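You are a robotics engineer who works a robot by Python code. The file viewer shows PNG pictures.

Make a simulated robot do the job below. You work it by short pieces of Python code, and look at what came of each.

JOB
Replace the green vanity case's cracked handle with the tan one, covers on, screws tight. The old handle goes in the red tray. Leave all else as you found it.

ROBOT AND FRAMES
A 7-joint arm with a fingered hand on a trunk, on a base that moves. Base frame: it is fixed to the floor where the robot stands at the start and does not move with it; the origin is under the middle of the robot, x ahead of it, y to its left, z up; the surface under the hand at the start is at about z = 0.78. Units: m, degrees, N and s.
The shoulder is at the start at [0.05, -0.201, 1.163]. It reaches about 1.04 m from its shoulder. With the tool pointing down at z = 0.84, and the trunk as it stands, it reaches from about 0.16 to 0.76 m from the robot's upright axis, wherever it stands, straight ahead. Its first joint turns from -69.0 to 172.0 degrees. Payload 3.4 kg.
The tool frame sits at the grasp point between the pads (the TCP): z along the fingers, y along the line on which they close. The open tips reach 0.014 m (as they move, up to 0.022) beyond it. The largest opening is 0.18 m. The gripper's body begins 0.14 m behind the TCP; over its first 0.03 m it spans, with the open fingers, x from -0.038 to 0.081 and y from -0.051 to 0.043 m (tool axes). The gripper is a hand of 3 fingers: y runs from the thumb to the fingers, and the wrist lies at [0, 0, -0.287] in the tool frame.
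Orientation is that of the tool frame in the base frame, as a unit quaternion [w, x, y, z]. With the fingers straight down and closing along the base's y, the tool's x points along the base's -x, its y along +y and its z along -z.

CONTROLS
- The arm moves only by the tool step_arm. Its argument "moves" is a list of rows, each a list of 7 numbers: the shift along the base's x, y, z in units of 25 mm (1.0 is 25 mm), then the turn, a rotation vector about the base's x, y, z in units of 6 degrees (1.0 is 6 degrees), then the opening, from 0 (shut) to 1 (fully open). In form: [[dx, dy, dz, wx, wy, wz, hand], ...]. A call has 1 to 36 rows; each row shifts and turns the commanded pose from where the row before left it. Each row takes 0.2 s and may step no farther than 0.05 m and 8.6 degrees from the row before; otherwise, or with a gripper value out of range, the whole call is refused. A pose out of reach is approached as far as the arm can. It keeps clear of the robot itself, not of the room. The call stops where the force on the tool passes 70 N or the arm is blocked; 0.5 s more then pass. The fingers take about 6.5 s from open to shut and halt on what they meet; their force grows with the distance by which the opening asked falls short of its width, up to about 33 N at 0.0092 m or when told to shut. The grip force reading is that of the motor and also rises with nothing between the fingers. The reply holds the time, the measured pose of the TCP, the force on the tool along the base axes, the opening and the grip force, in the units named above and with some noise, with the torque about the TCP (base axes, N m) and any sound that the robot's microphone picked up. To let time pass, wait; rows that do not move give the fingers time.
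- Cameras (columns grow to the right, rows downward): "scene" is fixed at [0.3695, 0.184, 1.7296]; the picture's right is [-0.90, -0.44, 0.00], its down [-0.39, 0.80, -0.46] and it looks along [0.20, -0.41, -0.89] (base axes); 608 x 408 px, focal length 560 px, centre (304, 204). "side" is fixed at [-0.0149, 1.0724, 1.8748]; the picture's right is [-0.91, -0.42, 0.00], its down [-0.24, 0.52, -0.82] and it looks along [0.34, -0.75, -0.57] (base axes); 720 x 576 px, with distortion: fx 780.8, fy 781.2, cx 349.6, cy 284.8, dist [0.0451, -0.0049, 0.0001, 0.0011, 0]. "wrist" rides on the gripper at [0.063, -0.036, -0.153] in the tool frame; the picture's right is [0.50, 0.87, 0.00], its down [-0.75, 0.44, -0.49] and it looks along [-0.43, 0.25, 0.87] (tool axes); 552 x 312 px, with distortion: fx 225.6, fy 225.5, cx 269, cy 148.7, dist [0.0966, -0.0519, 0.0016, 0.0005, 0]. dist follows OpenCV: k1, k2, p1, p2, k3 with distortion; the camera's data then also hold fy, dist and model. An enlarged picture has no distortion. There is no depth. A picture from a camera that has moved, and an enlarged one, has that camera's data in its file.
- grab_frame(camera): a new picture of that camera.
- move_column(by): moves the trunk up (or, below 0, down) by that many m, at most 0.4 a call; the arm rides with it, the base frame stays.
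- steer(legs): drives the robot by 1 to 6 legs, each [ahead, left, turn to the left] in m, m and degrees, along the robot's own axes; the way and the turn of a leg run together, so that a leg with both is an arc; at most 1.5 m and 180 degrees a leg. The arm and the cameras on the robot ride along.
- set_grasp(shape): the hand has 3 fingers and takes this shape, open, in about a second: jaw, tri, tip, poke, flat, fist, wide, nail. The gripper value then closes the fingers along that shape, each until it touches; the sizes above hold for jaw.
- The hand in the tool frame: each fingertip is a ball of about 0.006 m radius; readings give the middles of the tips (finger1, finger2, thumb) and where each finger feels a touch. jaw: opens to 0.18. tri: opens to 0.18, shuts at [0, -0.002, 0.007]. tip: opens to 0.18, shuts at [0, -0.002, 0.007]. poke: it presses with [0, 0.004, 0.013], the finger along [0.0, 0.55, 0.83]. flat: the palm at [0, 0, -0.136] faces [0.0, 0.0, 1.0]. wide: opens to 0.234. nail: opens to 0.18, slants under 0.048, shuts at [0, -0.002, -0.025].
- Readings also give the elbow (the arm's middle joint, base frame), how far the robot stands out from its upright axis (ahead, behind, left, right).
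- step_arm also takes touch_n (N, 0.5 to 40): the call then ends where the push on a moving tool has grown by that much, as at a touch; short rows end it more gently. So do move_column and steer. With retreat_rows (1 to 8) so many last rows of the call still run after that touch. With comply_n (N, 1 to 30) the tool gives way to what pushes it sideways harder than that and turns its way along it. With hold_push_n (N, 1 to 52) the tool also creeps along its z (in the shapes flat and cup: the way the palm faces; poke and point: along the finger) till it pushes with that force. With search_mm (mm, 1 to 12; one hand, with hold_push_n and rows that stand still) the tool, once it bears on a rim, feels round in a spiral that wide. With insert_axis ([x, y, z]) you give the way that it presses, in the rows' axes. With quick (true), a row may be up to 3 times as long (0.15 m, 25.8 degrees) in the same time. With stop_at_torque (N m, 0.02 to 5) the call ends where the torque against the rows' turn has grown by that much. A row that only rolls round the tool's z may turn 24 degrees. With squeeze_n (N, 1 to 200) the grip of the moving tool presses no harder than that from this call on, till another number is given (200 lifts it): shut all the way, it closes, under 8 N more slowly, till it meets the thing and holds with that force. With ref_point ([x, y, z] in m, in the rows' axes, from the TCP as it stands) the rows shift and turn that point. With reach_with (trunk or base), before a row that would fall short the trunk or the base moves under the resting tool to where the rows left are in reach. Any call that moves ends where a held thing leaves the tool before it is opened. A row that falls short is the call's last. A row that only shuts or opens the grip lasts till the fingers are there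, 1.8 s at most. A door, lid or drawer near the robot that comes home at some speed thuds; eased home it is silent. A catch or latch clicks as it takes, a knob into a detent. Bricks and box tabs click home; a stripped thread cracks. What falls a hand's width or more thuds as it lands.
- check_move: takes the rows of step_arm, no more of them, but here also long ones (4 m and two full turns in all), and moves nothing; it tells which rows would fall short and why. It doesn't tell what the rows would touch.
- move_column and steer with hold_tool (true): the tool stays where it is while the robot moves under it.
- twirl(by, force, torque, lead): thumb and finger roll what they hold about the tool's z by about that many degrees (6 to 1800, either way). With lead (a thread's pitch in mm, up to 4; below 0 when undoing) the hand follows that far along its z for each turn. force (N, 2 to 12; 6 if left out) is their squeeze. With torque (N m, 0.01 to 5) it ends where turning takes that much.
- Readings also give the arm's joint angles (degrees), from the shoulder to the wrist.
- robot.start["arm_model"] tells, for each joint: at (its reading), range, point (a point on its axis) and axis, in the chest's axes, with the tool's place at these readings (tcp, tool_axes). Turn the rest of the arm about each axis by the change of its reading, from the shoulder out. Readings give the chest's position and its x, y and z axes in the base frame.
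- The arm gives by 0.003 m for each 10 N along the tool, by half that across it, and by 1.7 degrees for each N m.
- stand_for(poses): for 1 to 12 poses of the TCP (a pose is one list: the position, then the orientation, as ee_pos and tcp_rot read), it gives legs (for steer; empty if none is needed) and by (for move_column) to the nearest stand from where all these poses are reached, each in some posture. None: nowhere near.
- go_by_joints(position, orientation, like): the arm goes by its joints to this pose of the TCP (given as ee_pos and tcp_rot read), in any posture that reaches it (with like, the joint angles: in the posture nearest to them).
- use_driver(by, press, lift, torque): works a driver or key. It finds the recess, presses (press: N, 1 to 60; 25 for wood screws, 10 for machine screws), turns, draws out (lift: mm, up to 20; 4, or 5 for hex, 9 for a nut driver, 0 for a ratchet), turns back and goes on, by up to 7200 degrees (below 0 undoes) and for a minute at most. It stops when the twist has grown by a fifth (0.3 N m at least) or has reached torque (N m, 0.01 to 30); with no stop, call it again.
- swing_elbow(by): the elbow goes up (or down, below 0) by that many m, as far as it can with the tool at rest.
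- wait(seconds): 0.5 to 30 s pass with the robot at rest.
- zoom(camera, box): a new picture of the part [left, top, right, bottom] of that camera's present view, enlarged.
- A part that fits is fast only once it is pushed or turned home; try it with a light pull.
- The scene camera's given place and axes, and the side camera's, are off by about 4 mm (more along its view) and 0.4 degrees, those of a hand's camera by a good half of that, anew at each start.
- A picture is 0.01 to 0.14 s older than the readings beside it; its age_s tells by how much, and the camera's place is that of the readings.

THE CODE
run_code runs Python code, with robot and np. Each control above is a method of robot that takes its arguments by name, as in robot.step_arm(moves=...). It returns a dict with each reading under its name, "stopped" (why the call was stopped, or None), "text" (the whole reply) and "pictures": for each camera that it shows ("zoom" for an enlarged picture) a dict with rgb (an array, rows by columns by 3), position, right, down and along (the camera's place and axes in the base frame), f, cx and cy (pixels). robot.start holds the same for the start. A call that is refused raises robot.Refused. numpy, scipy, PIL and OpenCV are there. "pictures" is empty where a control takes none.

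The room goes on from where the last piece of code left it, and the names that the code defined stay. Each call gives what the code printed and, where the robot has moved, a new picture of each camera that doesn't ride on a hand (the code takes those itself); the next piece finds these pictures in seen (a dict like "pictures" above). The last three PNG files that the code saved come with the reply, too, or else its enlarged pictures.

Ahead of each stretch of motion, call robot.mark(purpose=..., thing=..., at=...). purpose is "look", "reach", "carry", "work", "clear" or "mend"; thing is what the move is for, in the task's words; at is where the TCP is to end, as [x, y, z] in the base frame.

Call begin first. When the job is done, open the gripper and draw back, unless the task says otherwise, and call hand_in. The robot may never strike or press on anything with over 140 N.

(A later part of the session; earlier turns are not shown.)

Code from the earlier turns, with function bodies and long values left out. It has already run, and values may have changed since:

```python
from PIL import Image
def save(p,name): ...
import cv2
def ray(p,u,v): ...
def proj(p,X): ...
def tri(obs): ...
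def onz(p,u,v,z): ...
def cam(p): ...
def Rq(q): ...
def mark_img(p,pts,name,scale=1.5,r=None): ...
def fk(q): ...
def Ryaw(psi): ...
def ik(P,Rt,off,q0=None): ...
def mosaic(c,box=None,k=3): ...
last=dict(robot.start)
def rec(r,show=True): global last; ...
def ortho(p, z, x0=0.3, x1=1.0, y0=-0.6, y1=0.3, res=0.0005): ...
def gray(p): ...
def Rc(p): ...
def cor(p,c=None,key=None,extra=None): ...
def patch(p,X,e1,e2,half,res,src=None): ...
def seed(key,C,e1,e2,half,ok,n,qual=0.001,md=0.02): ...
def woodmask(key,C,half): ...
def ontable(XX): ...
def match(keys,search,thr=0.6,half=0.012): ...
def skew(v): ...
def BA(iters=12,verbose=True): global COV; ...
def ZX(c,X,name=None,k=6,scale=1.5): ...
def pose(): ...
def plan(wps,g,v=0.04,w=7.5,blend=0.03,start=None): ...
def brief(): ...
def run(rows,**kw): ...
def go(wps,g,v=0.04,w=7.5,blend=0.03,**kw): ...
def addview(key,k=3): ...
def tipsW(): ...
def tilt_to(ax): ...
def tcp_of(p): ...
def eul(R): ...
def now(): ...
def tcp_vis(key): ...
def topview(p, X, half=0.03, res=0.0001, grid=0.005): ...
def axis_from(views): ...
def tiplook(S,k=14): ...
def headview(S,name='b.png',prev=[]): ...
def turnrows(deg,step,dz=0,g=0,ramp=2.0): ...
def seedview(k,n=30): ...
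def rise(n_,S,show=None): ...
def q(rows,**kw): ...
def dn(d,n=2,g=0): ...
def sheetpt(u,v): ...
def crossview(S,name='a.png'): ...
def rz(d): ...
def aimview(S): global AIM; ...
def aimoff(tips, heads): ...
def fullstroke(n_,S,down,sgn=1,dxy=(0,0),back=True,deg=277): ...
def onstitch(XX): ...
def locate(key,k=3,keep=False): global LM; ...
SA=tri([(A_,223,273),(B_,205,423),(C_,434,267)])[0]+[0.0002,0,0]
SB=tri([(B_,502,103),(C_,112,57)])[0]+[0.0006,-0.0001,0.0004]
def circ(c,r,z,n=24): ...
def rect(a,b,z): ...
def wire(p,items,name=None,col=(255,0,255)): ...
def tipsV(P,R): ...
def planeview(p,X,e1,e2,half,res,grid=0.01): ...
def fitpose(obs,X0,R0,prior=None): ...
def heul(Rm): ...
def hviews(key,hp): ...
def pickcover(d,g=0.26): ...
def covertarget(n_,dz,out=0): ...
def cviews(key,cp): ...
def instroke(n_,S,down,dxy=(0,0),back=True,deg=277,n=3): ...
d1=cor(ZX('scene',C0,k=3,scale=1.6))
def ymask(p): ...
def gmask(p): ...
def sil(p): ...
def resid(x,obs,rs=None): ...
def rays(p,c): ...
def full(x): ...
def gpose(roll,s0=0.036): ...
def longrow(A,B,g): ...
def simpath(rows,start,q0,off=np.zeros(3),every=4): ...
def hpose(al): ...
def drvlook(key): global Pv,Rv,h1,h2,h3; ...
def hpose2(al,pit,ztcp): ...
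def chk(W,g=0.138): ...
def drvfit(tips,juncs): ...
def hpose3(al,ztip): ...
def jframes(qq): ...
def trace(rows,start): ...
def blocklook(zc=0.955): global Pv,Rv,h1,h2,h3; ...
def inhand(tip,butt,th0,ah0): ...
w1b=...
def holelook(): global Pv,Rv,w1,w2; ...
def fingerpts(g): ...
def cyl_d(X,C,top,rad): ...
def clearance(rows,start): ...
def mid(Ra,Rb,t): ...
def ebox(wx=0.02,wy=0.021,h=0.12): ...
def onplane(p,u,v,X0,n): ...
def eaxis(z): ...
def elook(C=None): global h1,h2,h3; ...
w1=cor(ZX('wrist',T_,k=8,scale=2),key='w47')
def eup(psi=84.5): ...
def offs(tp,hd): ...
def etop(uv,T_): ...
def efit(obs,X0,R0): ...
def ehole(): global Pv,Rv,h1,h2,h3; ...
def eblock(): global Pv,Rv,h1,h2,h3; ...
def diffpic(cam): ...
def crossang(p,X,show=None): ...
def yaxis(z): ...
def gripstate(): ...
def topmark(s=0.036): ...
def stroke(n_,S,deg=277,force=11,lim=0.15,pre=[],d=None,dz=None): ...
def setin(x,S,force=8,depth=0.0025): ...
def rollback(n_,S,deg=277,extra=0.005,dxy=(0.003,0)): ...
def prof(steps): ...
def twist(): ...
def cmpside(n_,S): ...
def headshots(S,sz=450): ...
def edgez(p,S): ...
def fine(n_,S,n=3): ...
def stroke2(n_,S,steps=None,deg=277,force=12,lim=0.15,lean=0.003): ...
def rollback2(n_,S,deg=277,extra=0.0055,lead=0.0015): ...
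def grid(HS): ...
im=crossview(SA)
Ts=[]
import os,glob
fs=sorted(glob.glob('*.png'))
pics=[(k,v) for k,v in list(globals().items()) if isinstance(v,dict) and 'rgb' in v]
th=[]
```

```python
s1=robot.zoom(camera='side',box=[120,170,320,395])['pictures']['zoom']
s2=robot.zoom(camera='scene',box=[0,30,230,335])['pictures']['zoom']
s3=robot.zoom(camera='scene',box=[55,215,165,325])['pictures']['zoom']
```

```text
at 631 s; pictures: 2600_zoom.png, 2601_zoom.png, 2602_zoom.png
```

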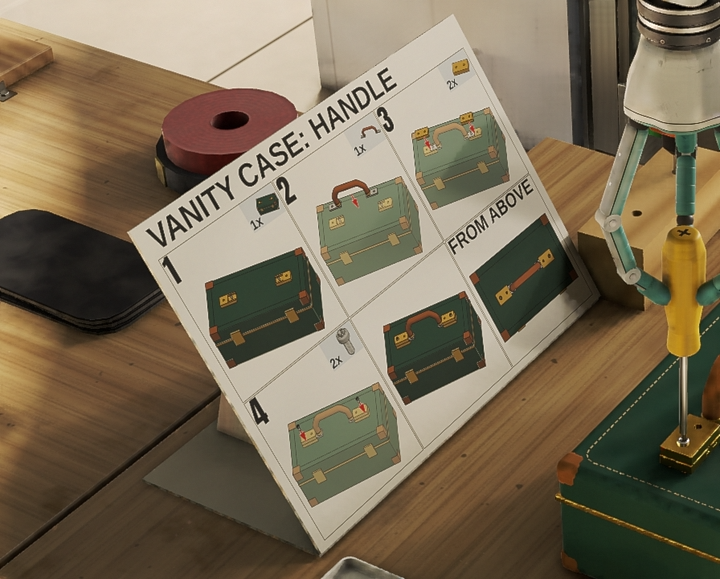

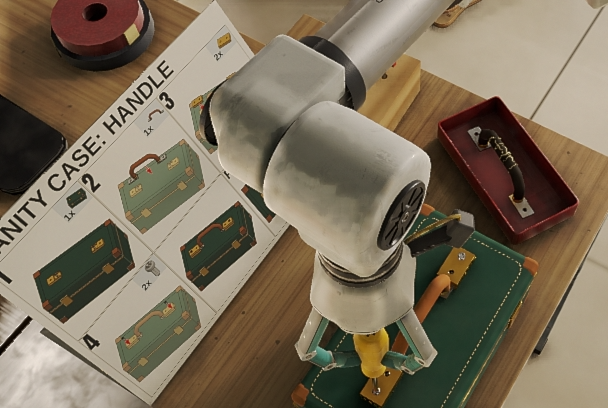

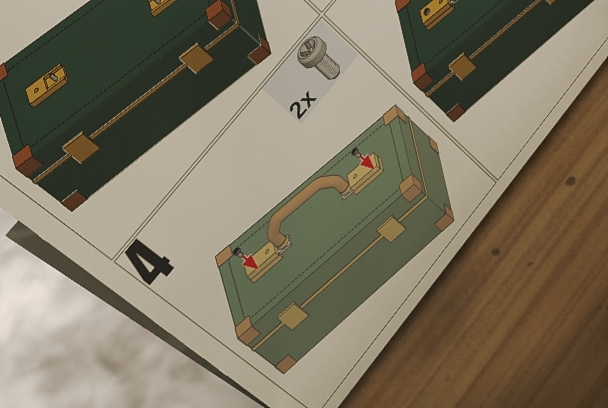

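```python
robot.mark(purpose='work',thing='left screw of the tan handle',at=[0.5034,-0.0125,1.057])
CV={'A0':crossview(SA,None)}
def rollback3(n_,S,deg,lead=0.0048,ztop=1.0650):
    P,R=now();psi=eul(R)[0];u=lambda a: np.array([np.cos(np.radians(a)),np.sin(np.radians(a))])
    p1=S[:2]+lead*u(psi+90);p2=S[:2]+lead*u(psi+deg+90);d1=p1-P[:2];d2=p2-p1
    up=ztop-P[2]+0.0003*max(0,last['contact_force'][2])
    rows=[list(r_) for r_ in turnrows(deg,21,ramp=3.5)];n=len(rows)
    for r_ in rows: r_[0]+=d2[0]/n/0.025;r_[1]+=d2[1]/n/0.025
    lift=[[d1[0]*a/0.025,d1[1]*a/0.025,up*b/0.025,0,0,0,0] for a,b in ((0.3,0.25),(0.4,0.25),(0.3,0.25),(0,0.25))]
    r=q(lift+rows,squeeze_n=16);gripstate();topmark();print(rise(n_,S));aimview(S)
rollback3('A',SA,227)
```

```text
634.9 [ 0.5099 -0.0137  1.0612] [-110.75    0.18    0.09] F [0.6, -0.5, -0.1] T [-0.01, -0.02, 0.02] gap 0.0266 []
   ang [-2 -5  0] r [16.8 16.2 16.5] z [7.  6.1 4.6] N 15.8 J7 -77.5
   top in hand [ -0.4   1.8 -36. ] cross 41.9 cross-psi 62.6
(-0.0004, -0.0001, 0.94)
at 635 s; pictures: scene, side, a.png
```

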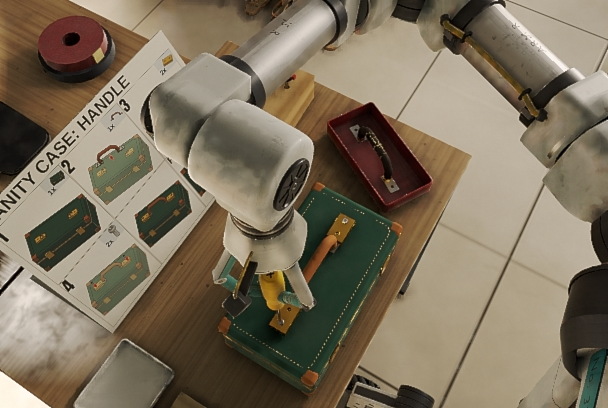

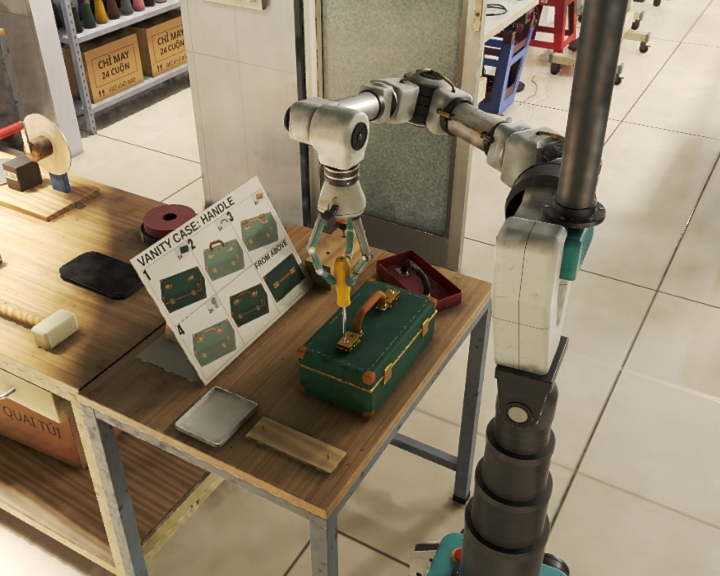

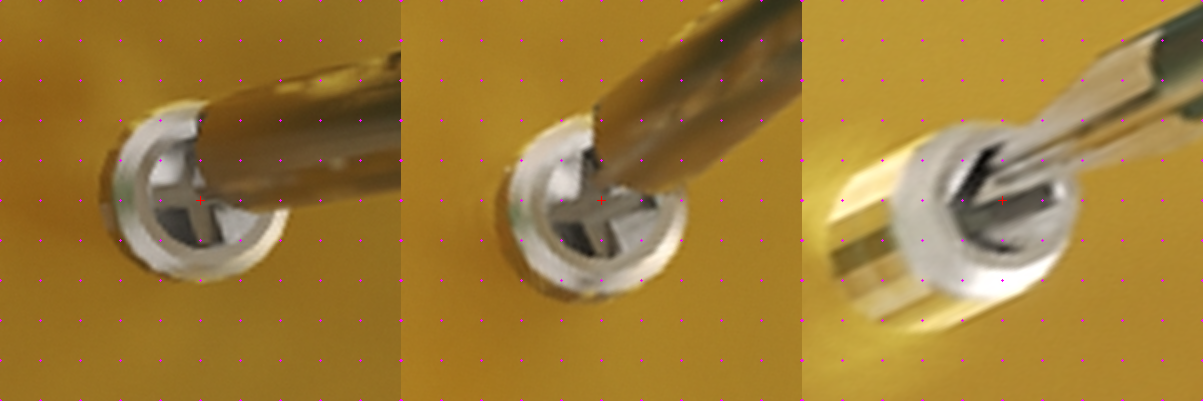

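```python
CV['A1']=crossview(SA,None)
r=q([[-0.0005/0.025,0,-0.001/0.025,0,0,0,0]]*2+dn(0.0035,2));gripstate()
P,R=now();d=(SA-P)[:2]
rows=[[d[0]/0.075,d[1]/0.075,-0.0007/0.025,0,0,0,0]]*3+dn(0.00045*(19-last['contact_force'][2])-0.0021,3)+[[0]*7]*2
if 3<last['contact_force'][2]<12 and P[2]<1.0605:
    r=q(rows,squeeze_n=24);gripstate();topmark()
HS=[headshots(SA,300)];Image.fromarray(headshots(SA)).save('a.png')
```

```text
635.9 [ 0.5092 -0.0127  1.0592] [-110.86    0.14    0.2 ] F [0.0, -0.8, 5.6] T [0.01, 0.01, -0.01] gap 0.0266 []
   ang [-2 -3  0] r [16.8 16.5 16.5] z [7.  5.7 4.6] N 16.6 J7 -77.4
637.6 [ 0.5025 -0.0134  1.0569] [-110.85   -0.28    0.36] F [0.2, 1.2, 19.2] T [-0.05, -0.13, -0.06] gap 0.0282 ['mean force: [1.06, 0.2, 18.36]']
   ang [-2 -4  0] r [17.  15.2 16.7] z [5.7 6.5 4.8] N 24.2 J7 -76.3
   top in hand [ -1.4   1.2 -36. ] cross 40.9 cross-psi 61.8
at 638 s; pictures: scene, side, a.png
```

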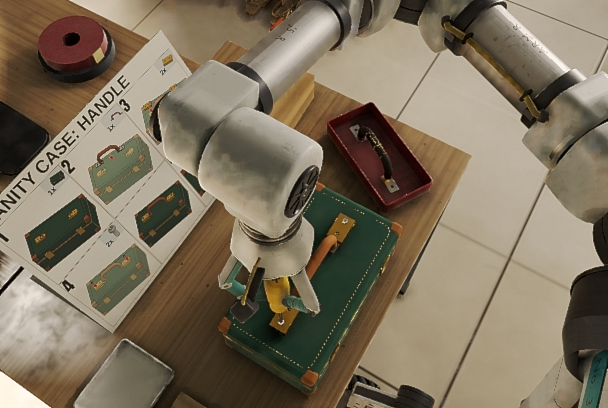

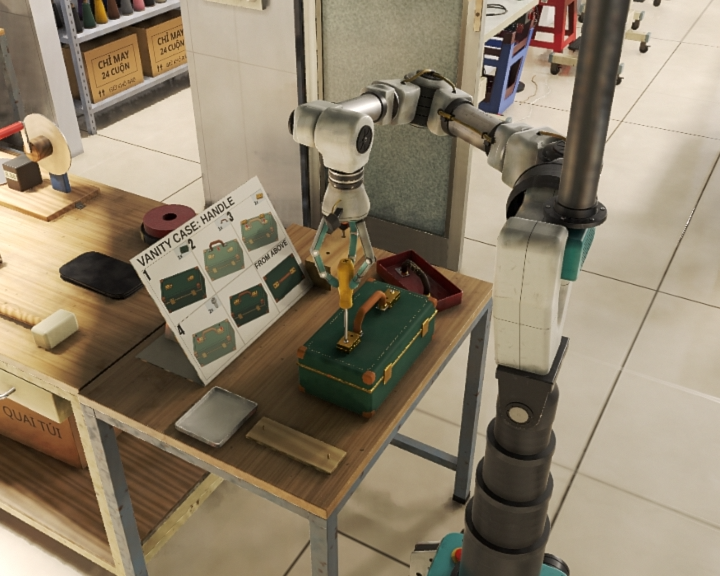

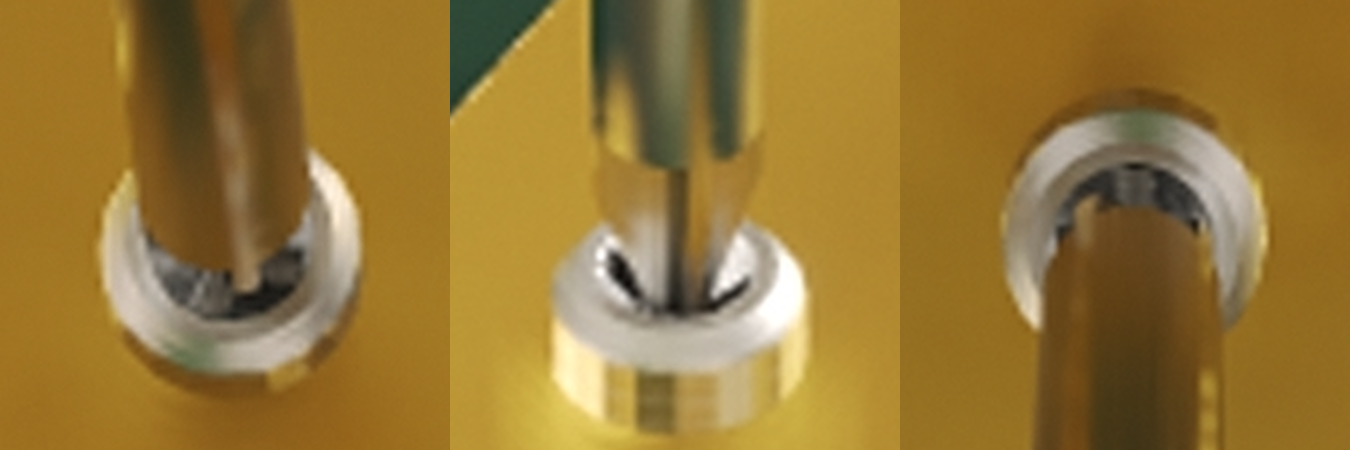

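```python
r=q(prof([8,16,21,21,14,6]),stop_at_torque=0.12);gripstate();topmark();print(rise('A',SA))
HS.append(headshots(SA,300));Image.fromarray(np.vstack(HS)).save('b.png')
CV['A2']=crossview(SA,None);Image.fromarray(np.vstack([CV['A1'],CV['A2']])).save('a.png')
```

```text
639.4 [ 0.5025 -0.0116  1.058 ] [163.62  -0.2   -0.01] F [0.0, -1.1, 16.6] T [-0.1, -0.05, -0.02] gap 0.0283 []
   ang [-2 -4  0] r [17.  15.2 16.7] z [5.7 6.5 4.8] N 24.0 J7 8.9
   top in hand [ -1.9   1.6 -36. ] cross -43.8 cross-psi 62.6
(-0.0004, -0.0002, 0.93)
at 639 s; pictures: scene, side, b.png, a.png
```

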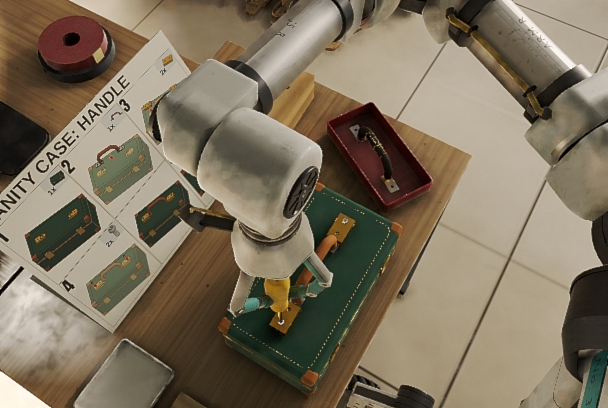

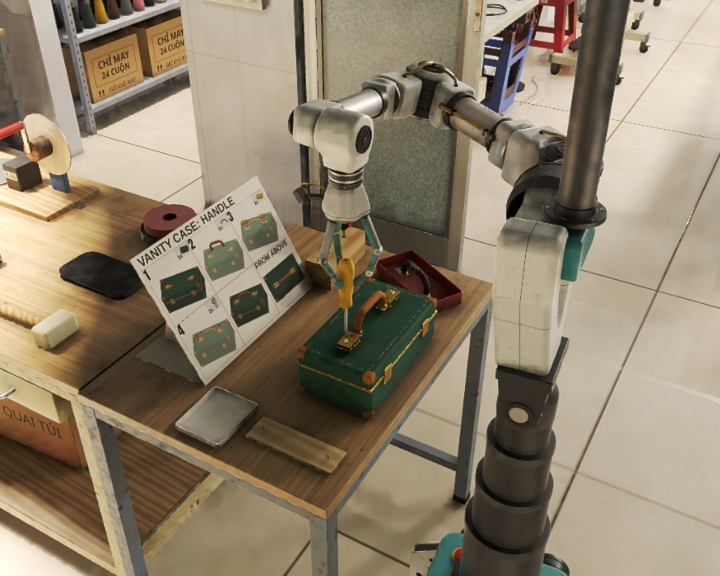

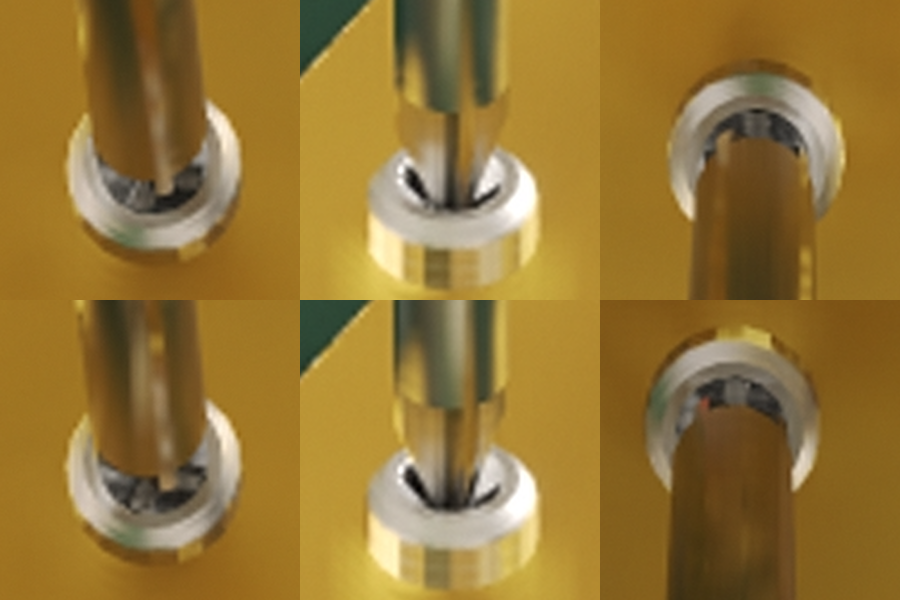

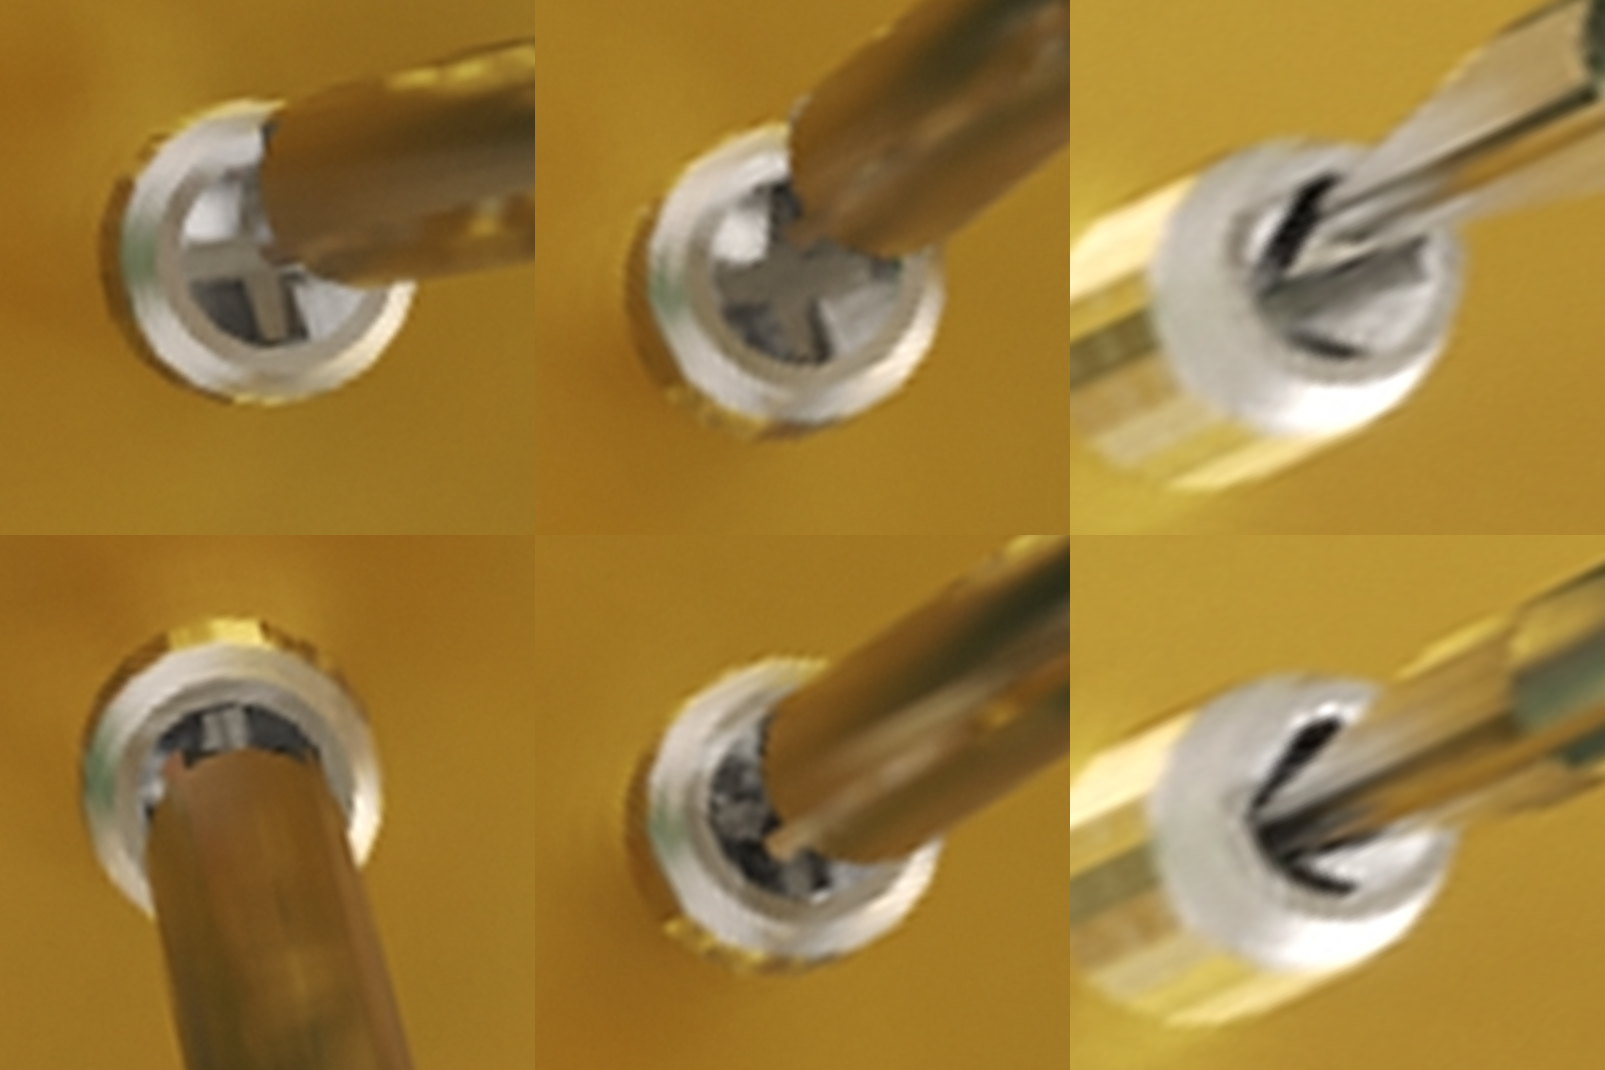

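```python
r=q(dn(0.002,2)+[[0,0,0,0,0,-a/6,0] for a in (6,12,12,7,3)],stop_at_torque=0.12)
seq=[];cvs=[crossview(SA,None)[:,1070:]]
for i in range(9):
    r=rec(robot.step_arm(moves=[[0,0,0,0,0,-2/6,0]]),False);ps_=eul(now()[1])[0]
    seq.append((round(ps_,1),r['torque'][2],r['contact_force'][2]));print(seq[-1],r['time_s'],[l for l in r['text'].split('\n') if 'sound' in l or 'heard' in l])
    cvs.append(crossview(SA,None)[:,1070:])
    if r['torque'][2]>0.15: break
gripstate();topmark()
cvs=[c[100:460,60:420] for c in cvs]
while len(cvs)%5: cvs.append(cvs[0]*0)
Image.fromarray(np.vstack([np.hstack(cvs[i:i+5]) for i in range(0,len(cvs),5)])).save('a.png')
```

```text
641.4 [ 0.5013 -0.0135  1.0572] [123.64  -0.19   0.11] F [0.1, -0.2, 22.3] T [-0.07, 0.0, 0.03] gap 0.0281 []
(np.float64(121.8), 0.03, 21.5) 642.0 []
(np.float64(119.5), 0.01, 22.7) 642.9 []
(np.float64(117.5), 0.01, 22.7) 643.5 []
(np.float64(115.7), 0.06, 21.1) 644.3 []
(np.float64(113.8), 0.05, 22.6) 644.9 []
(np.float64(111.6), 0.02, 20.9) 645.7 []
(np.float64(109.7), 0.02, 22.1) 646.3 []
(np.float64(107.9), 0.0, 22.6) 646.8 []
(np.float64(105.5), 0.0, 22.3) 647.5 []
   ang [-2 -4  0] r [17.  15.2 16.7] z [5.7 6.5 4.8] N 24.0 J7 66.5
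   top in hand [ -2.1   2.1 -36. ] cross -11.3 cross-psi 63.2
at 647 s; pictures: scene, side, a.png
```

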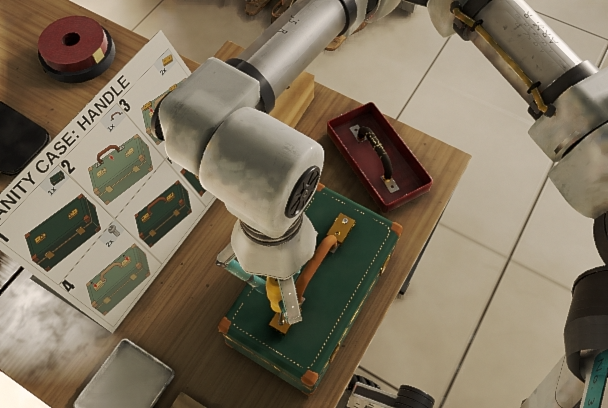

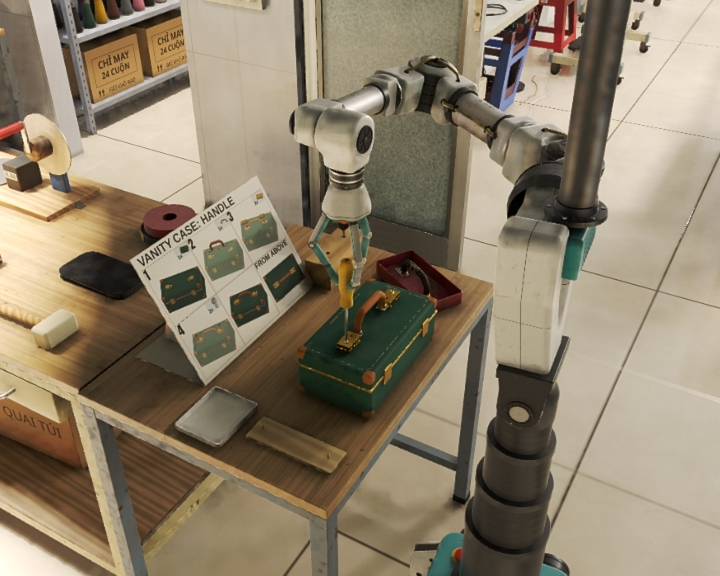

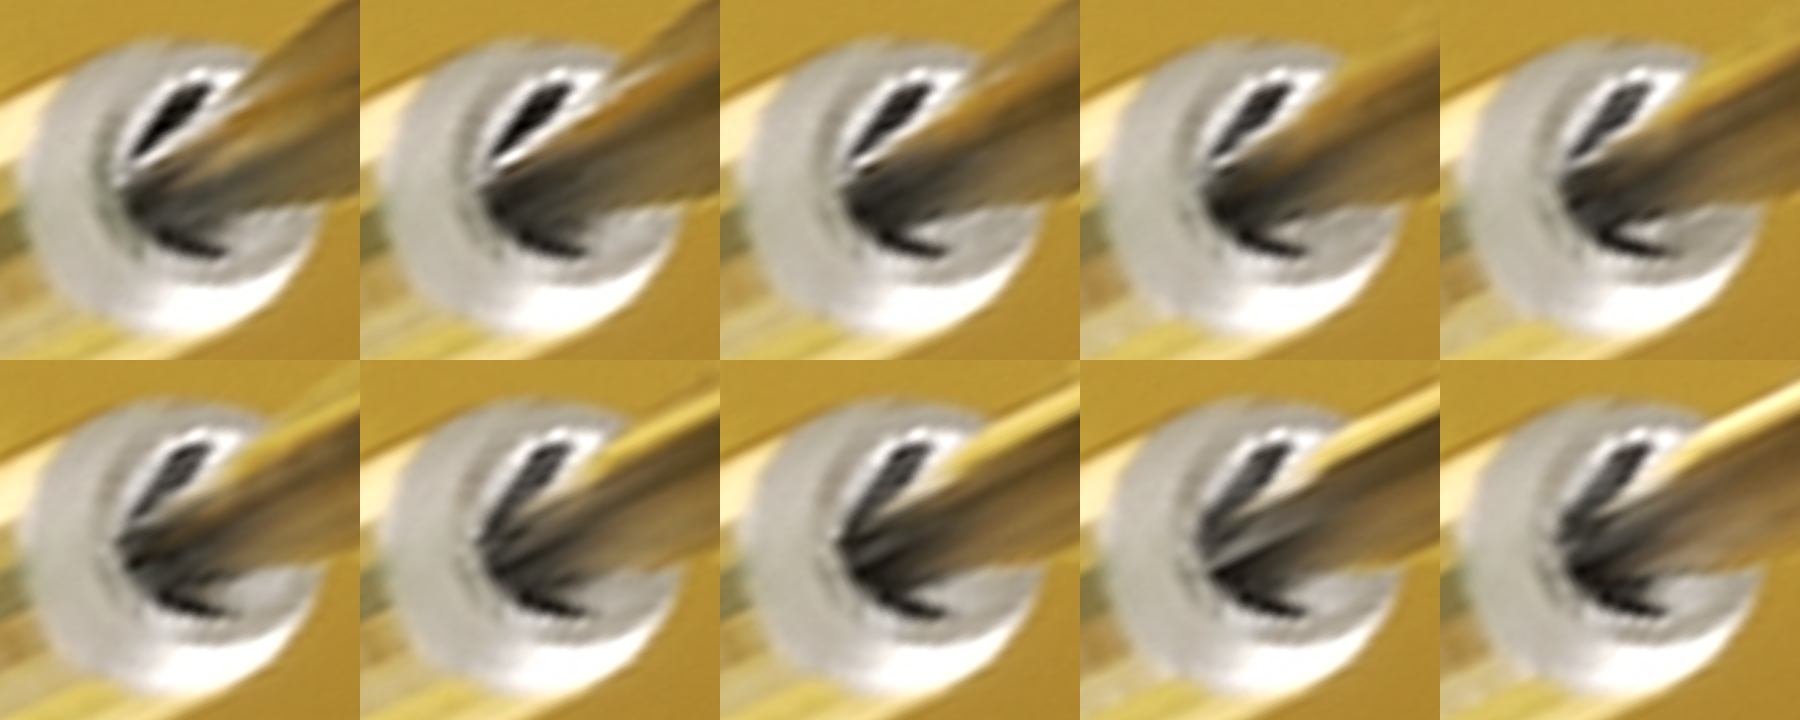

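```python
Image.fromarray(headshots(SB,600)).save('a.png')
a1=cv2.resize(w1b['rgb'],None,fx=2,fy=2,interpolation=cv2.INTER_LANCZOS4);a2=cv2.resize(w1['rgb'],None,fx=2,fy=2,interpolation=cv2.INTER_LANCZOS4)
print(a1.shape,a2.shape,d1['rgb'].shape if isinstance(d1,dict) else None)
Image.fromarray(a1).save('b.png')
Image.fromarray(cv2.resize(d1['rgb'],None,fx=2,fy=2,interpolation=cv2.INTER_LANCZOS4)).save('c.png')
```

```text
(1260, 2208, 3) (1260, 2208, 3) (652, 972, 3)
at 647 s; pictures: a.png, c.png
```

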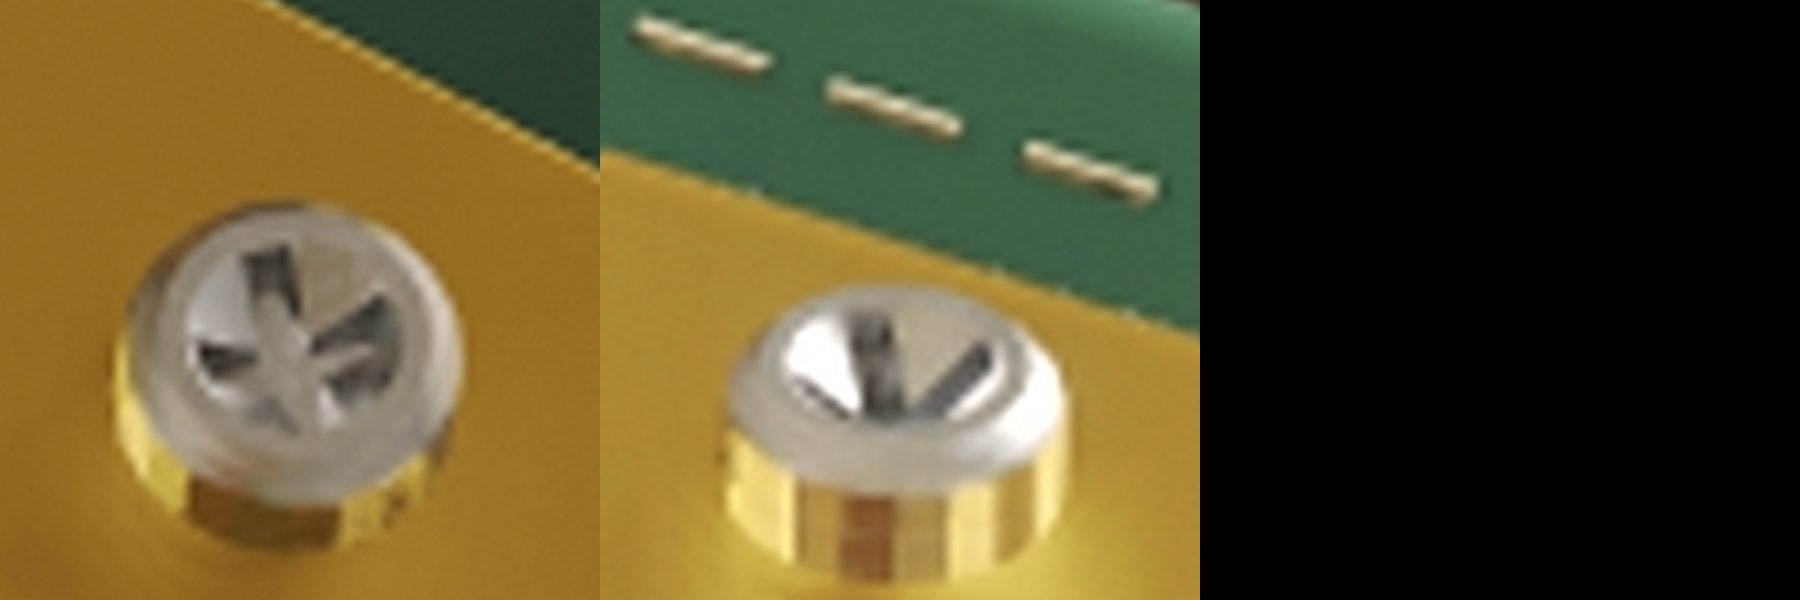

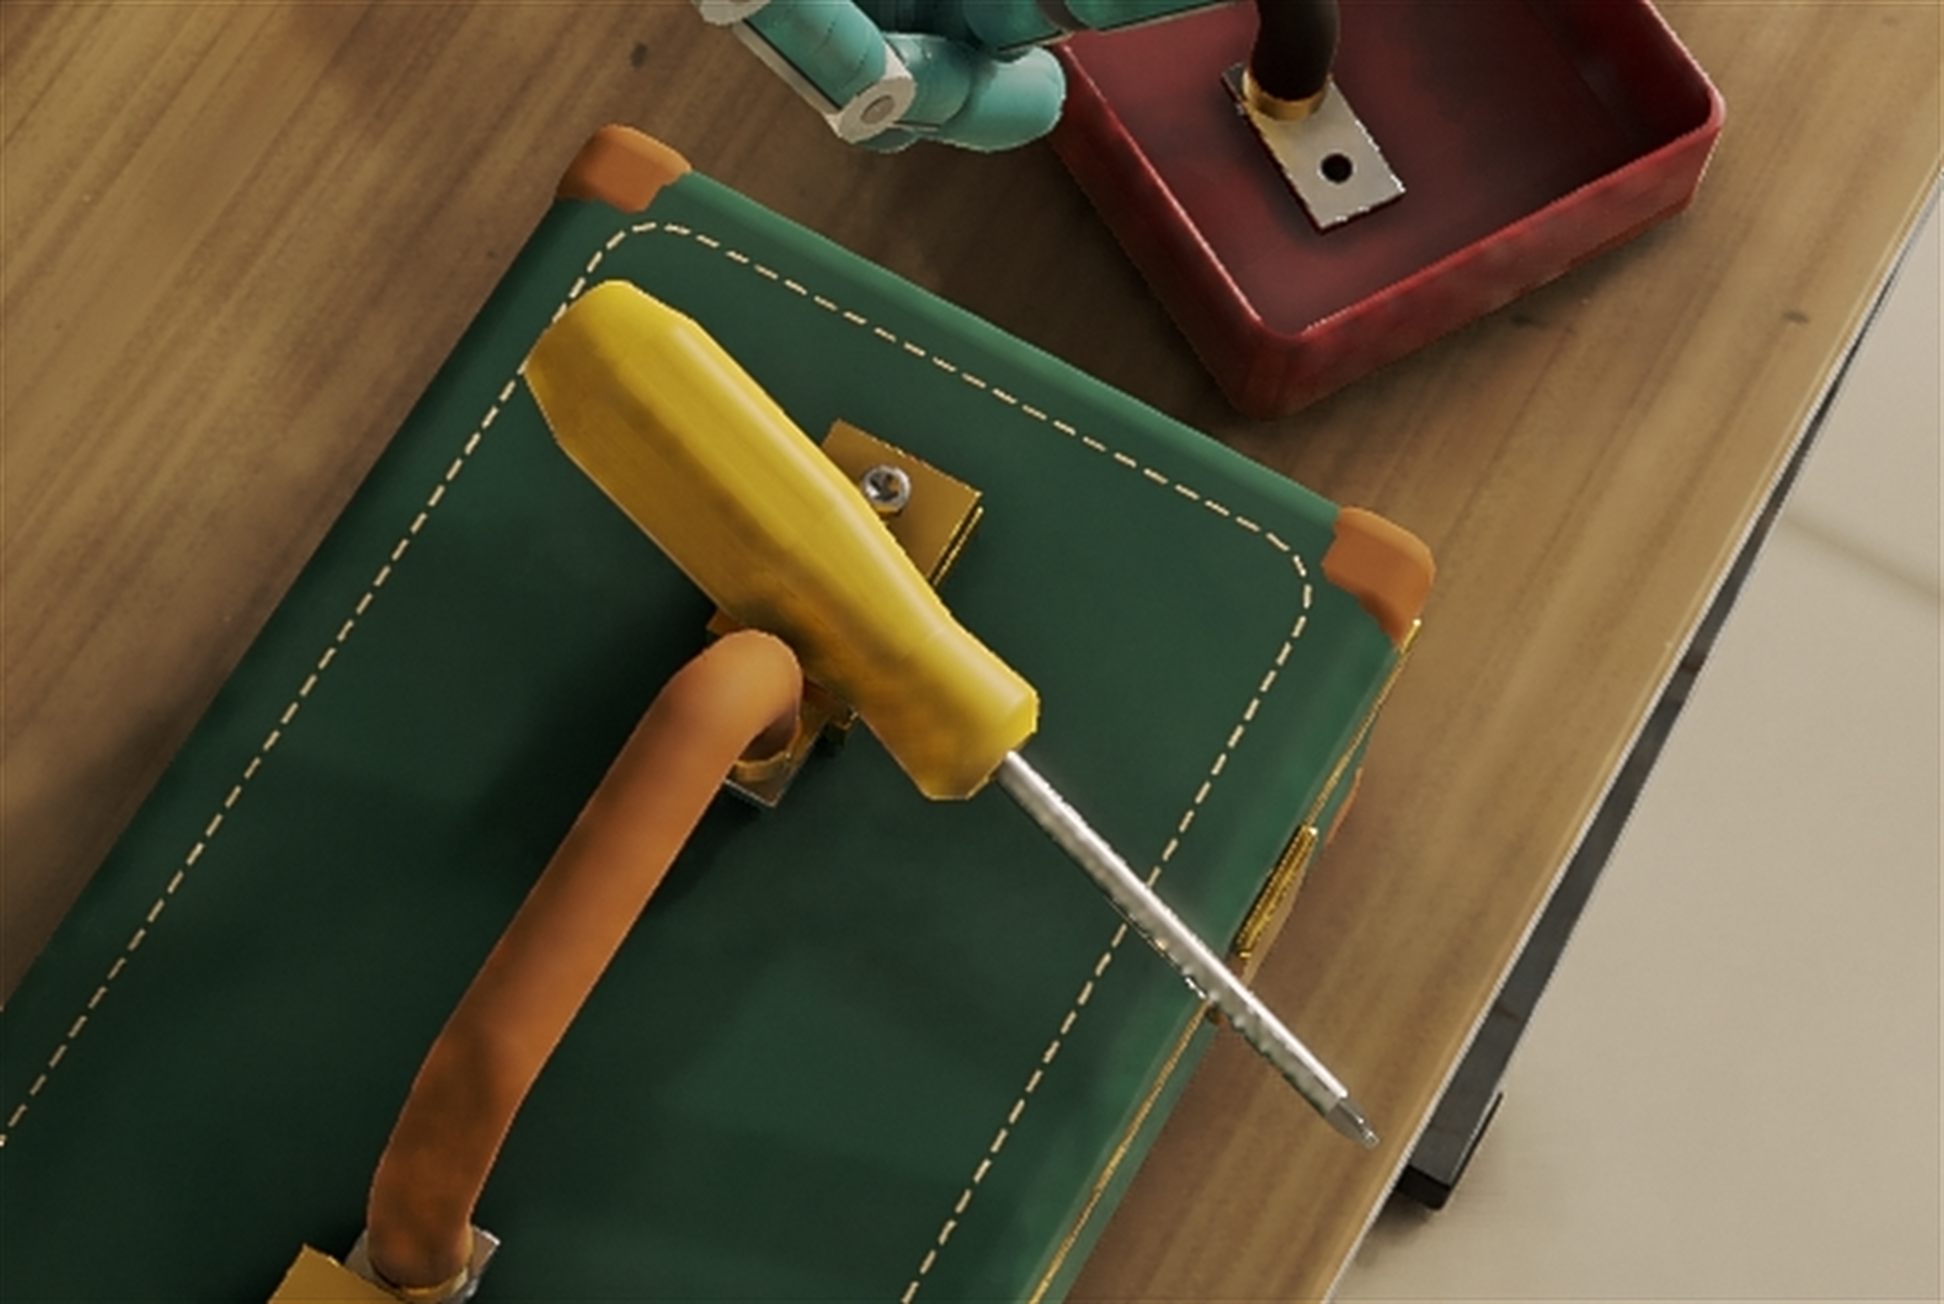

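```python
robot.mark(purpose='work',thing='left screw: check that it is tight',at=[0.5034,-0.0125,1.057])
def sideshot(S):
    z=cor(ZX('side',S,k=20,scale=1));return topview(z,S,0.008,0.00003,0)[100:460,60:420]
def finesteps(S,step,n,lim=0.15):
    cvs=[sideshot(S)]
    for i in range(n):
        r=rec(robot.step_arm(moves=[[0,0,0,0,0,step/6,0]]),False);ps_=eul(now()[1])[0]
        print(round(float(ps_),1),'bit',round(float((ps_+62.5+45)%90-45),1),'Tz',r['torque'][2],'Fz',r['contact_force'][2]);cvs.append(sideshot(S))
        if abs(r['torque'][2])>lim: break
    gripstate();topmark()
    while len(cvs)%5: cvs.append(cvs[0]*0)
    Image.fromarray(np.vstack([np.hstack(cvs[i:i+5]) for i in range(0,len(cvs),5)])).save('a.png')
r=q([[0,0,0,0,0,a/6,0] for a in (4,6,5,2)],stop_at_torque=0.1)
finesteps(SA,2,7,0.1)
```

```text
648.7 [ 0.5009 -0.013   1.0572] [122.14  -0.14   0.15] F [-0.1, 0.2, 21.8] T [-0.08, 0.04, -0.05] gap 0.0281 []
124.3 bit 6.8 Tz -0.05 Fz 20.9
126.4 bit 8.9 Tz -0.08 Fz 21.9
128.4 bit 10.9 Tz -0.02 Fz 20.0
130.1 bit 12.6 Tz -0.03 Fz 20.9
132.1 bit 14.6 Tz -0.02 Fz 21.5
134.0 bit 16.5 Tz -0.02 Fz 21.8
136.2 bit 18.7 Tz -0.07 Fz 21.2
   ang [ 0 -1  0] r [16.8 16.9 16.7] z [5.9 5.7 4.8] N 23.8 J7 36.1
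   top in hand [ -2.9   2.  -36. ] cross 16.5 cross-psi 60.3
at 654 s; pictures: scene, side, a.png
```

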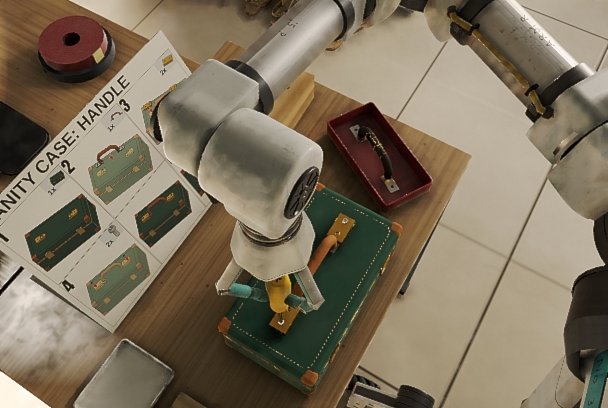

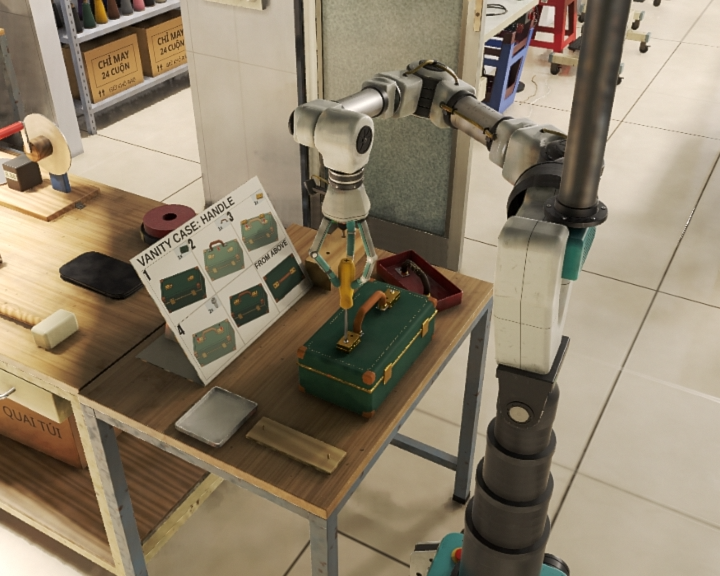

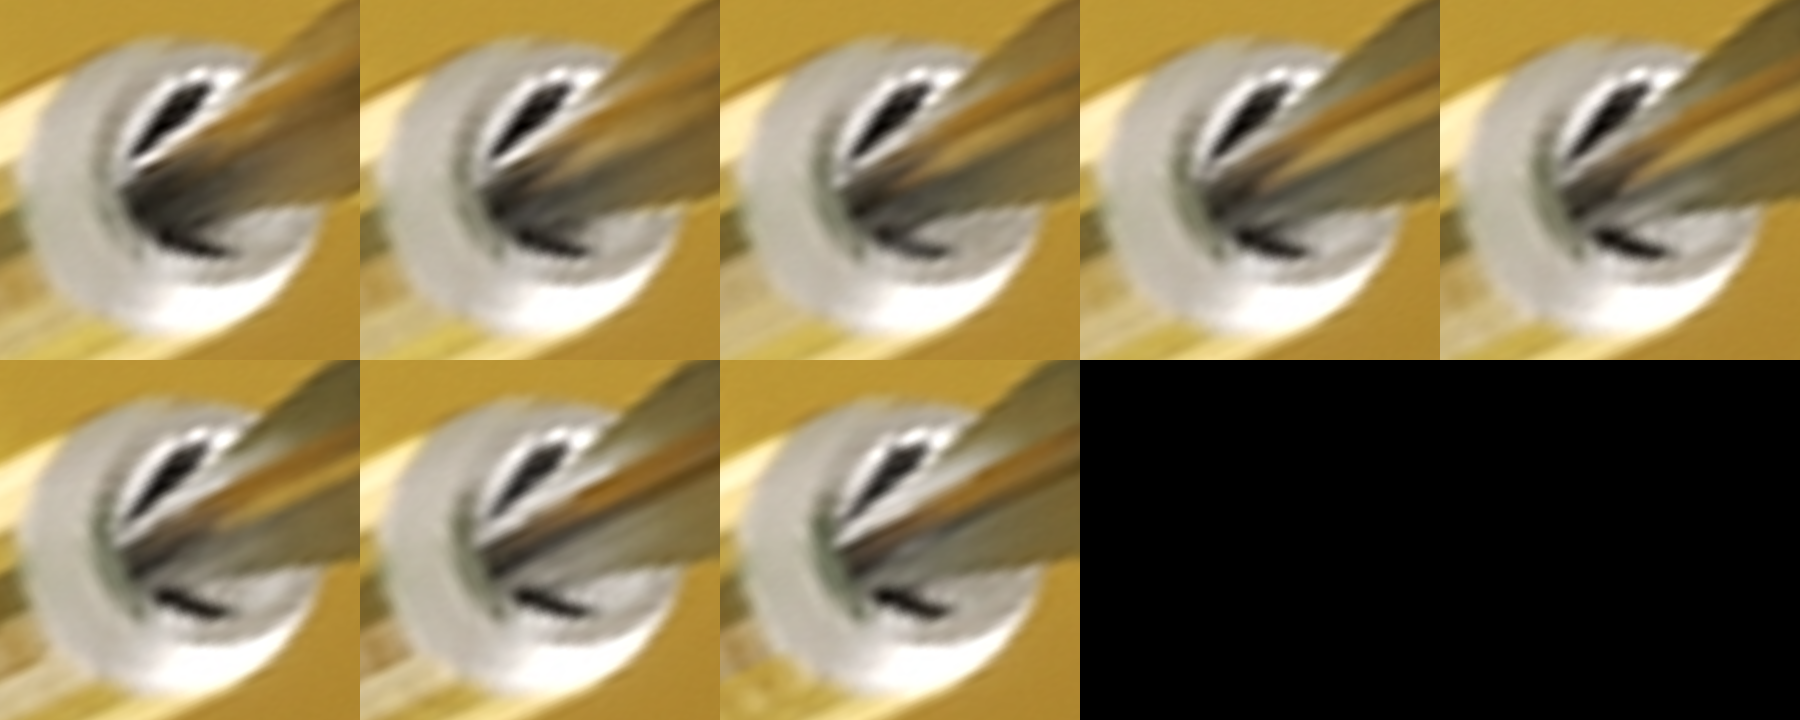

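```python
c0=sideshot(SA)
r=q(dn(0.003,3)+[[0]*7]*2);gripstate()
if last['finger_gap']>0.026 and last['contact_force'][2]>24:
    r=q([[0,0,0,0,0,-a/6,0] for a in (2,3,4,4,4,4,4,4,4,4,4,3,2)],stop_at_torque=0.12);gripstate();topmark()
c1=sideshot(SA)
Image.fromarray(np.hstack([cvs[-1],c0,c1])).save('a.png');Image.fromarray(headshots(SA)).save('b.png')
```

```text
654.7 [ 0.5025 -0.0112  1.0564] [136.42  -0.23   0.24] F [0.0, 0.5, 27.4] T [-0.09, 0.06, -0.05] gap 0.0287 ['mean force: [-0.48, -0.62, 27.85]']
   ang [ 0 -1  0] r [16.8 16.9 16.7] z [5.9 5.7 4.8] N 23.8 J7 35.9
657.8 [ 0.5019 -0.0145  1.057 ] [90.67 -0.3  -0.31] F [-0.1, -1.5, 26.2] T [-0.18, 0.01, 0.03] gap 0.0292 []
   ang [-14 -26  -1] r [19.5 14.9 16.1] z [6.2 4.1 3.7] N 23.9 J7 81.5
   top in hand [  1.8   2.8 -36. ] cross -12.8 cross-psi 76.5
at 658 s; pictures: scene, side, a.png, b.png
```

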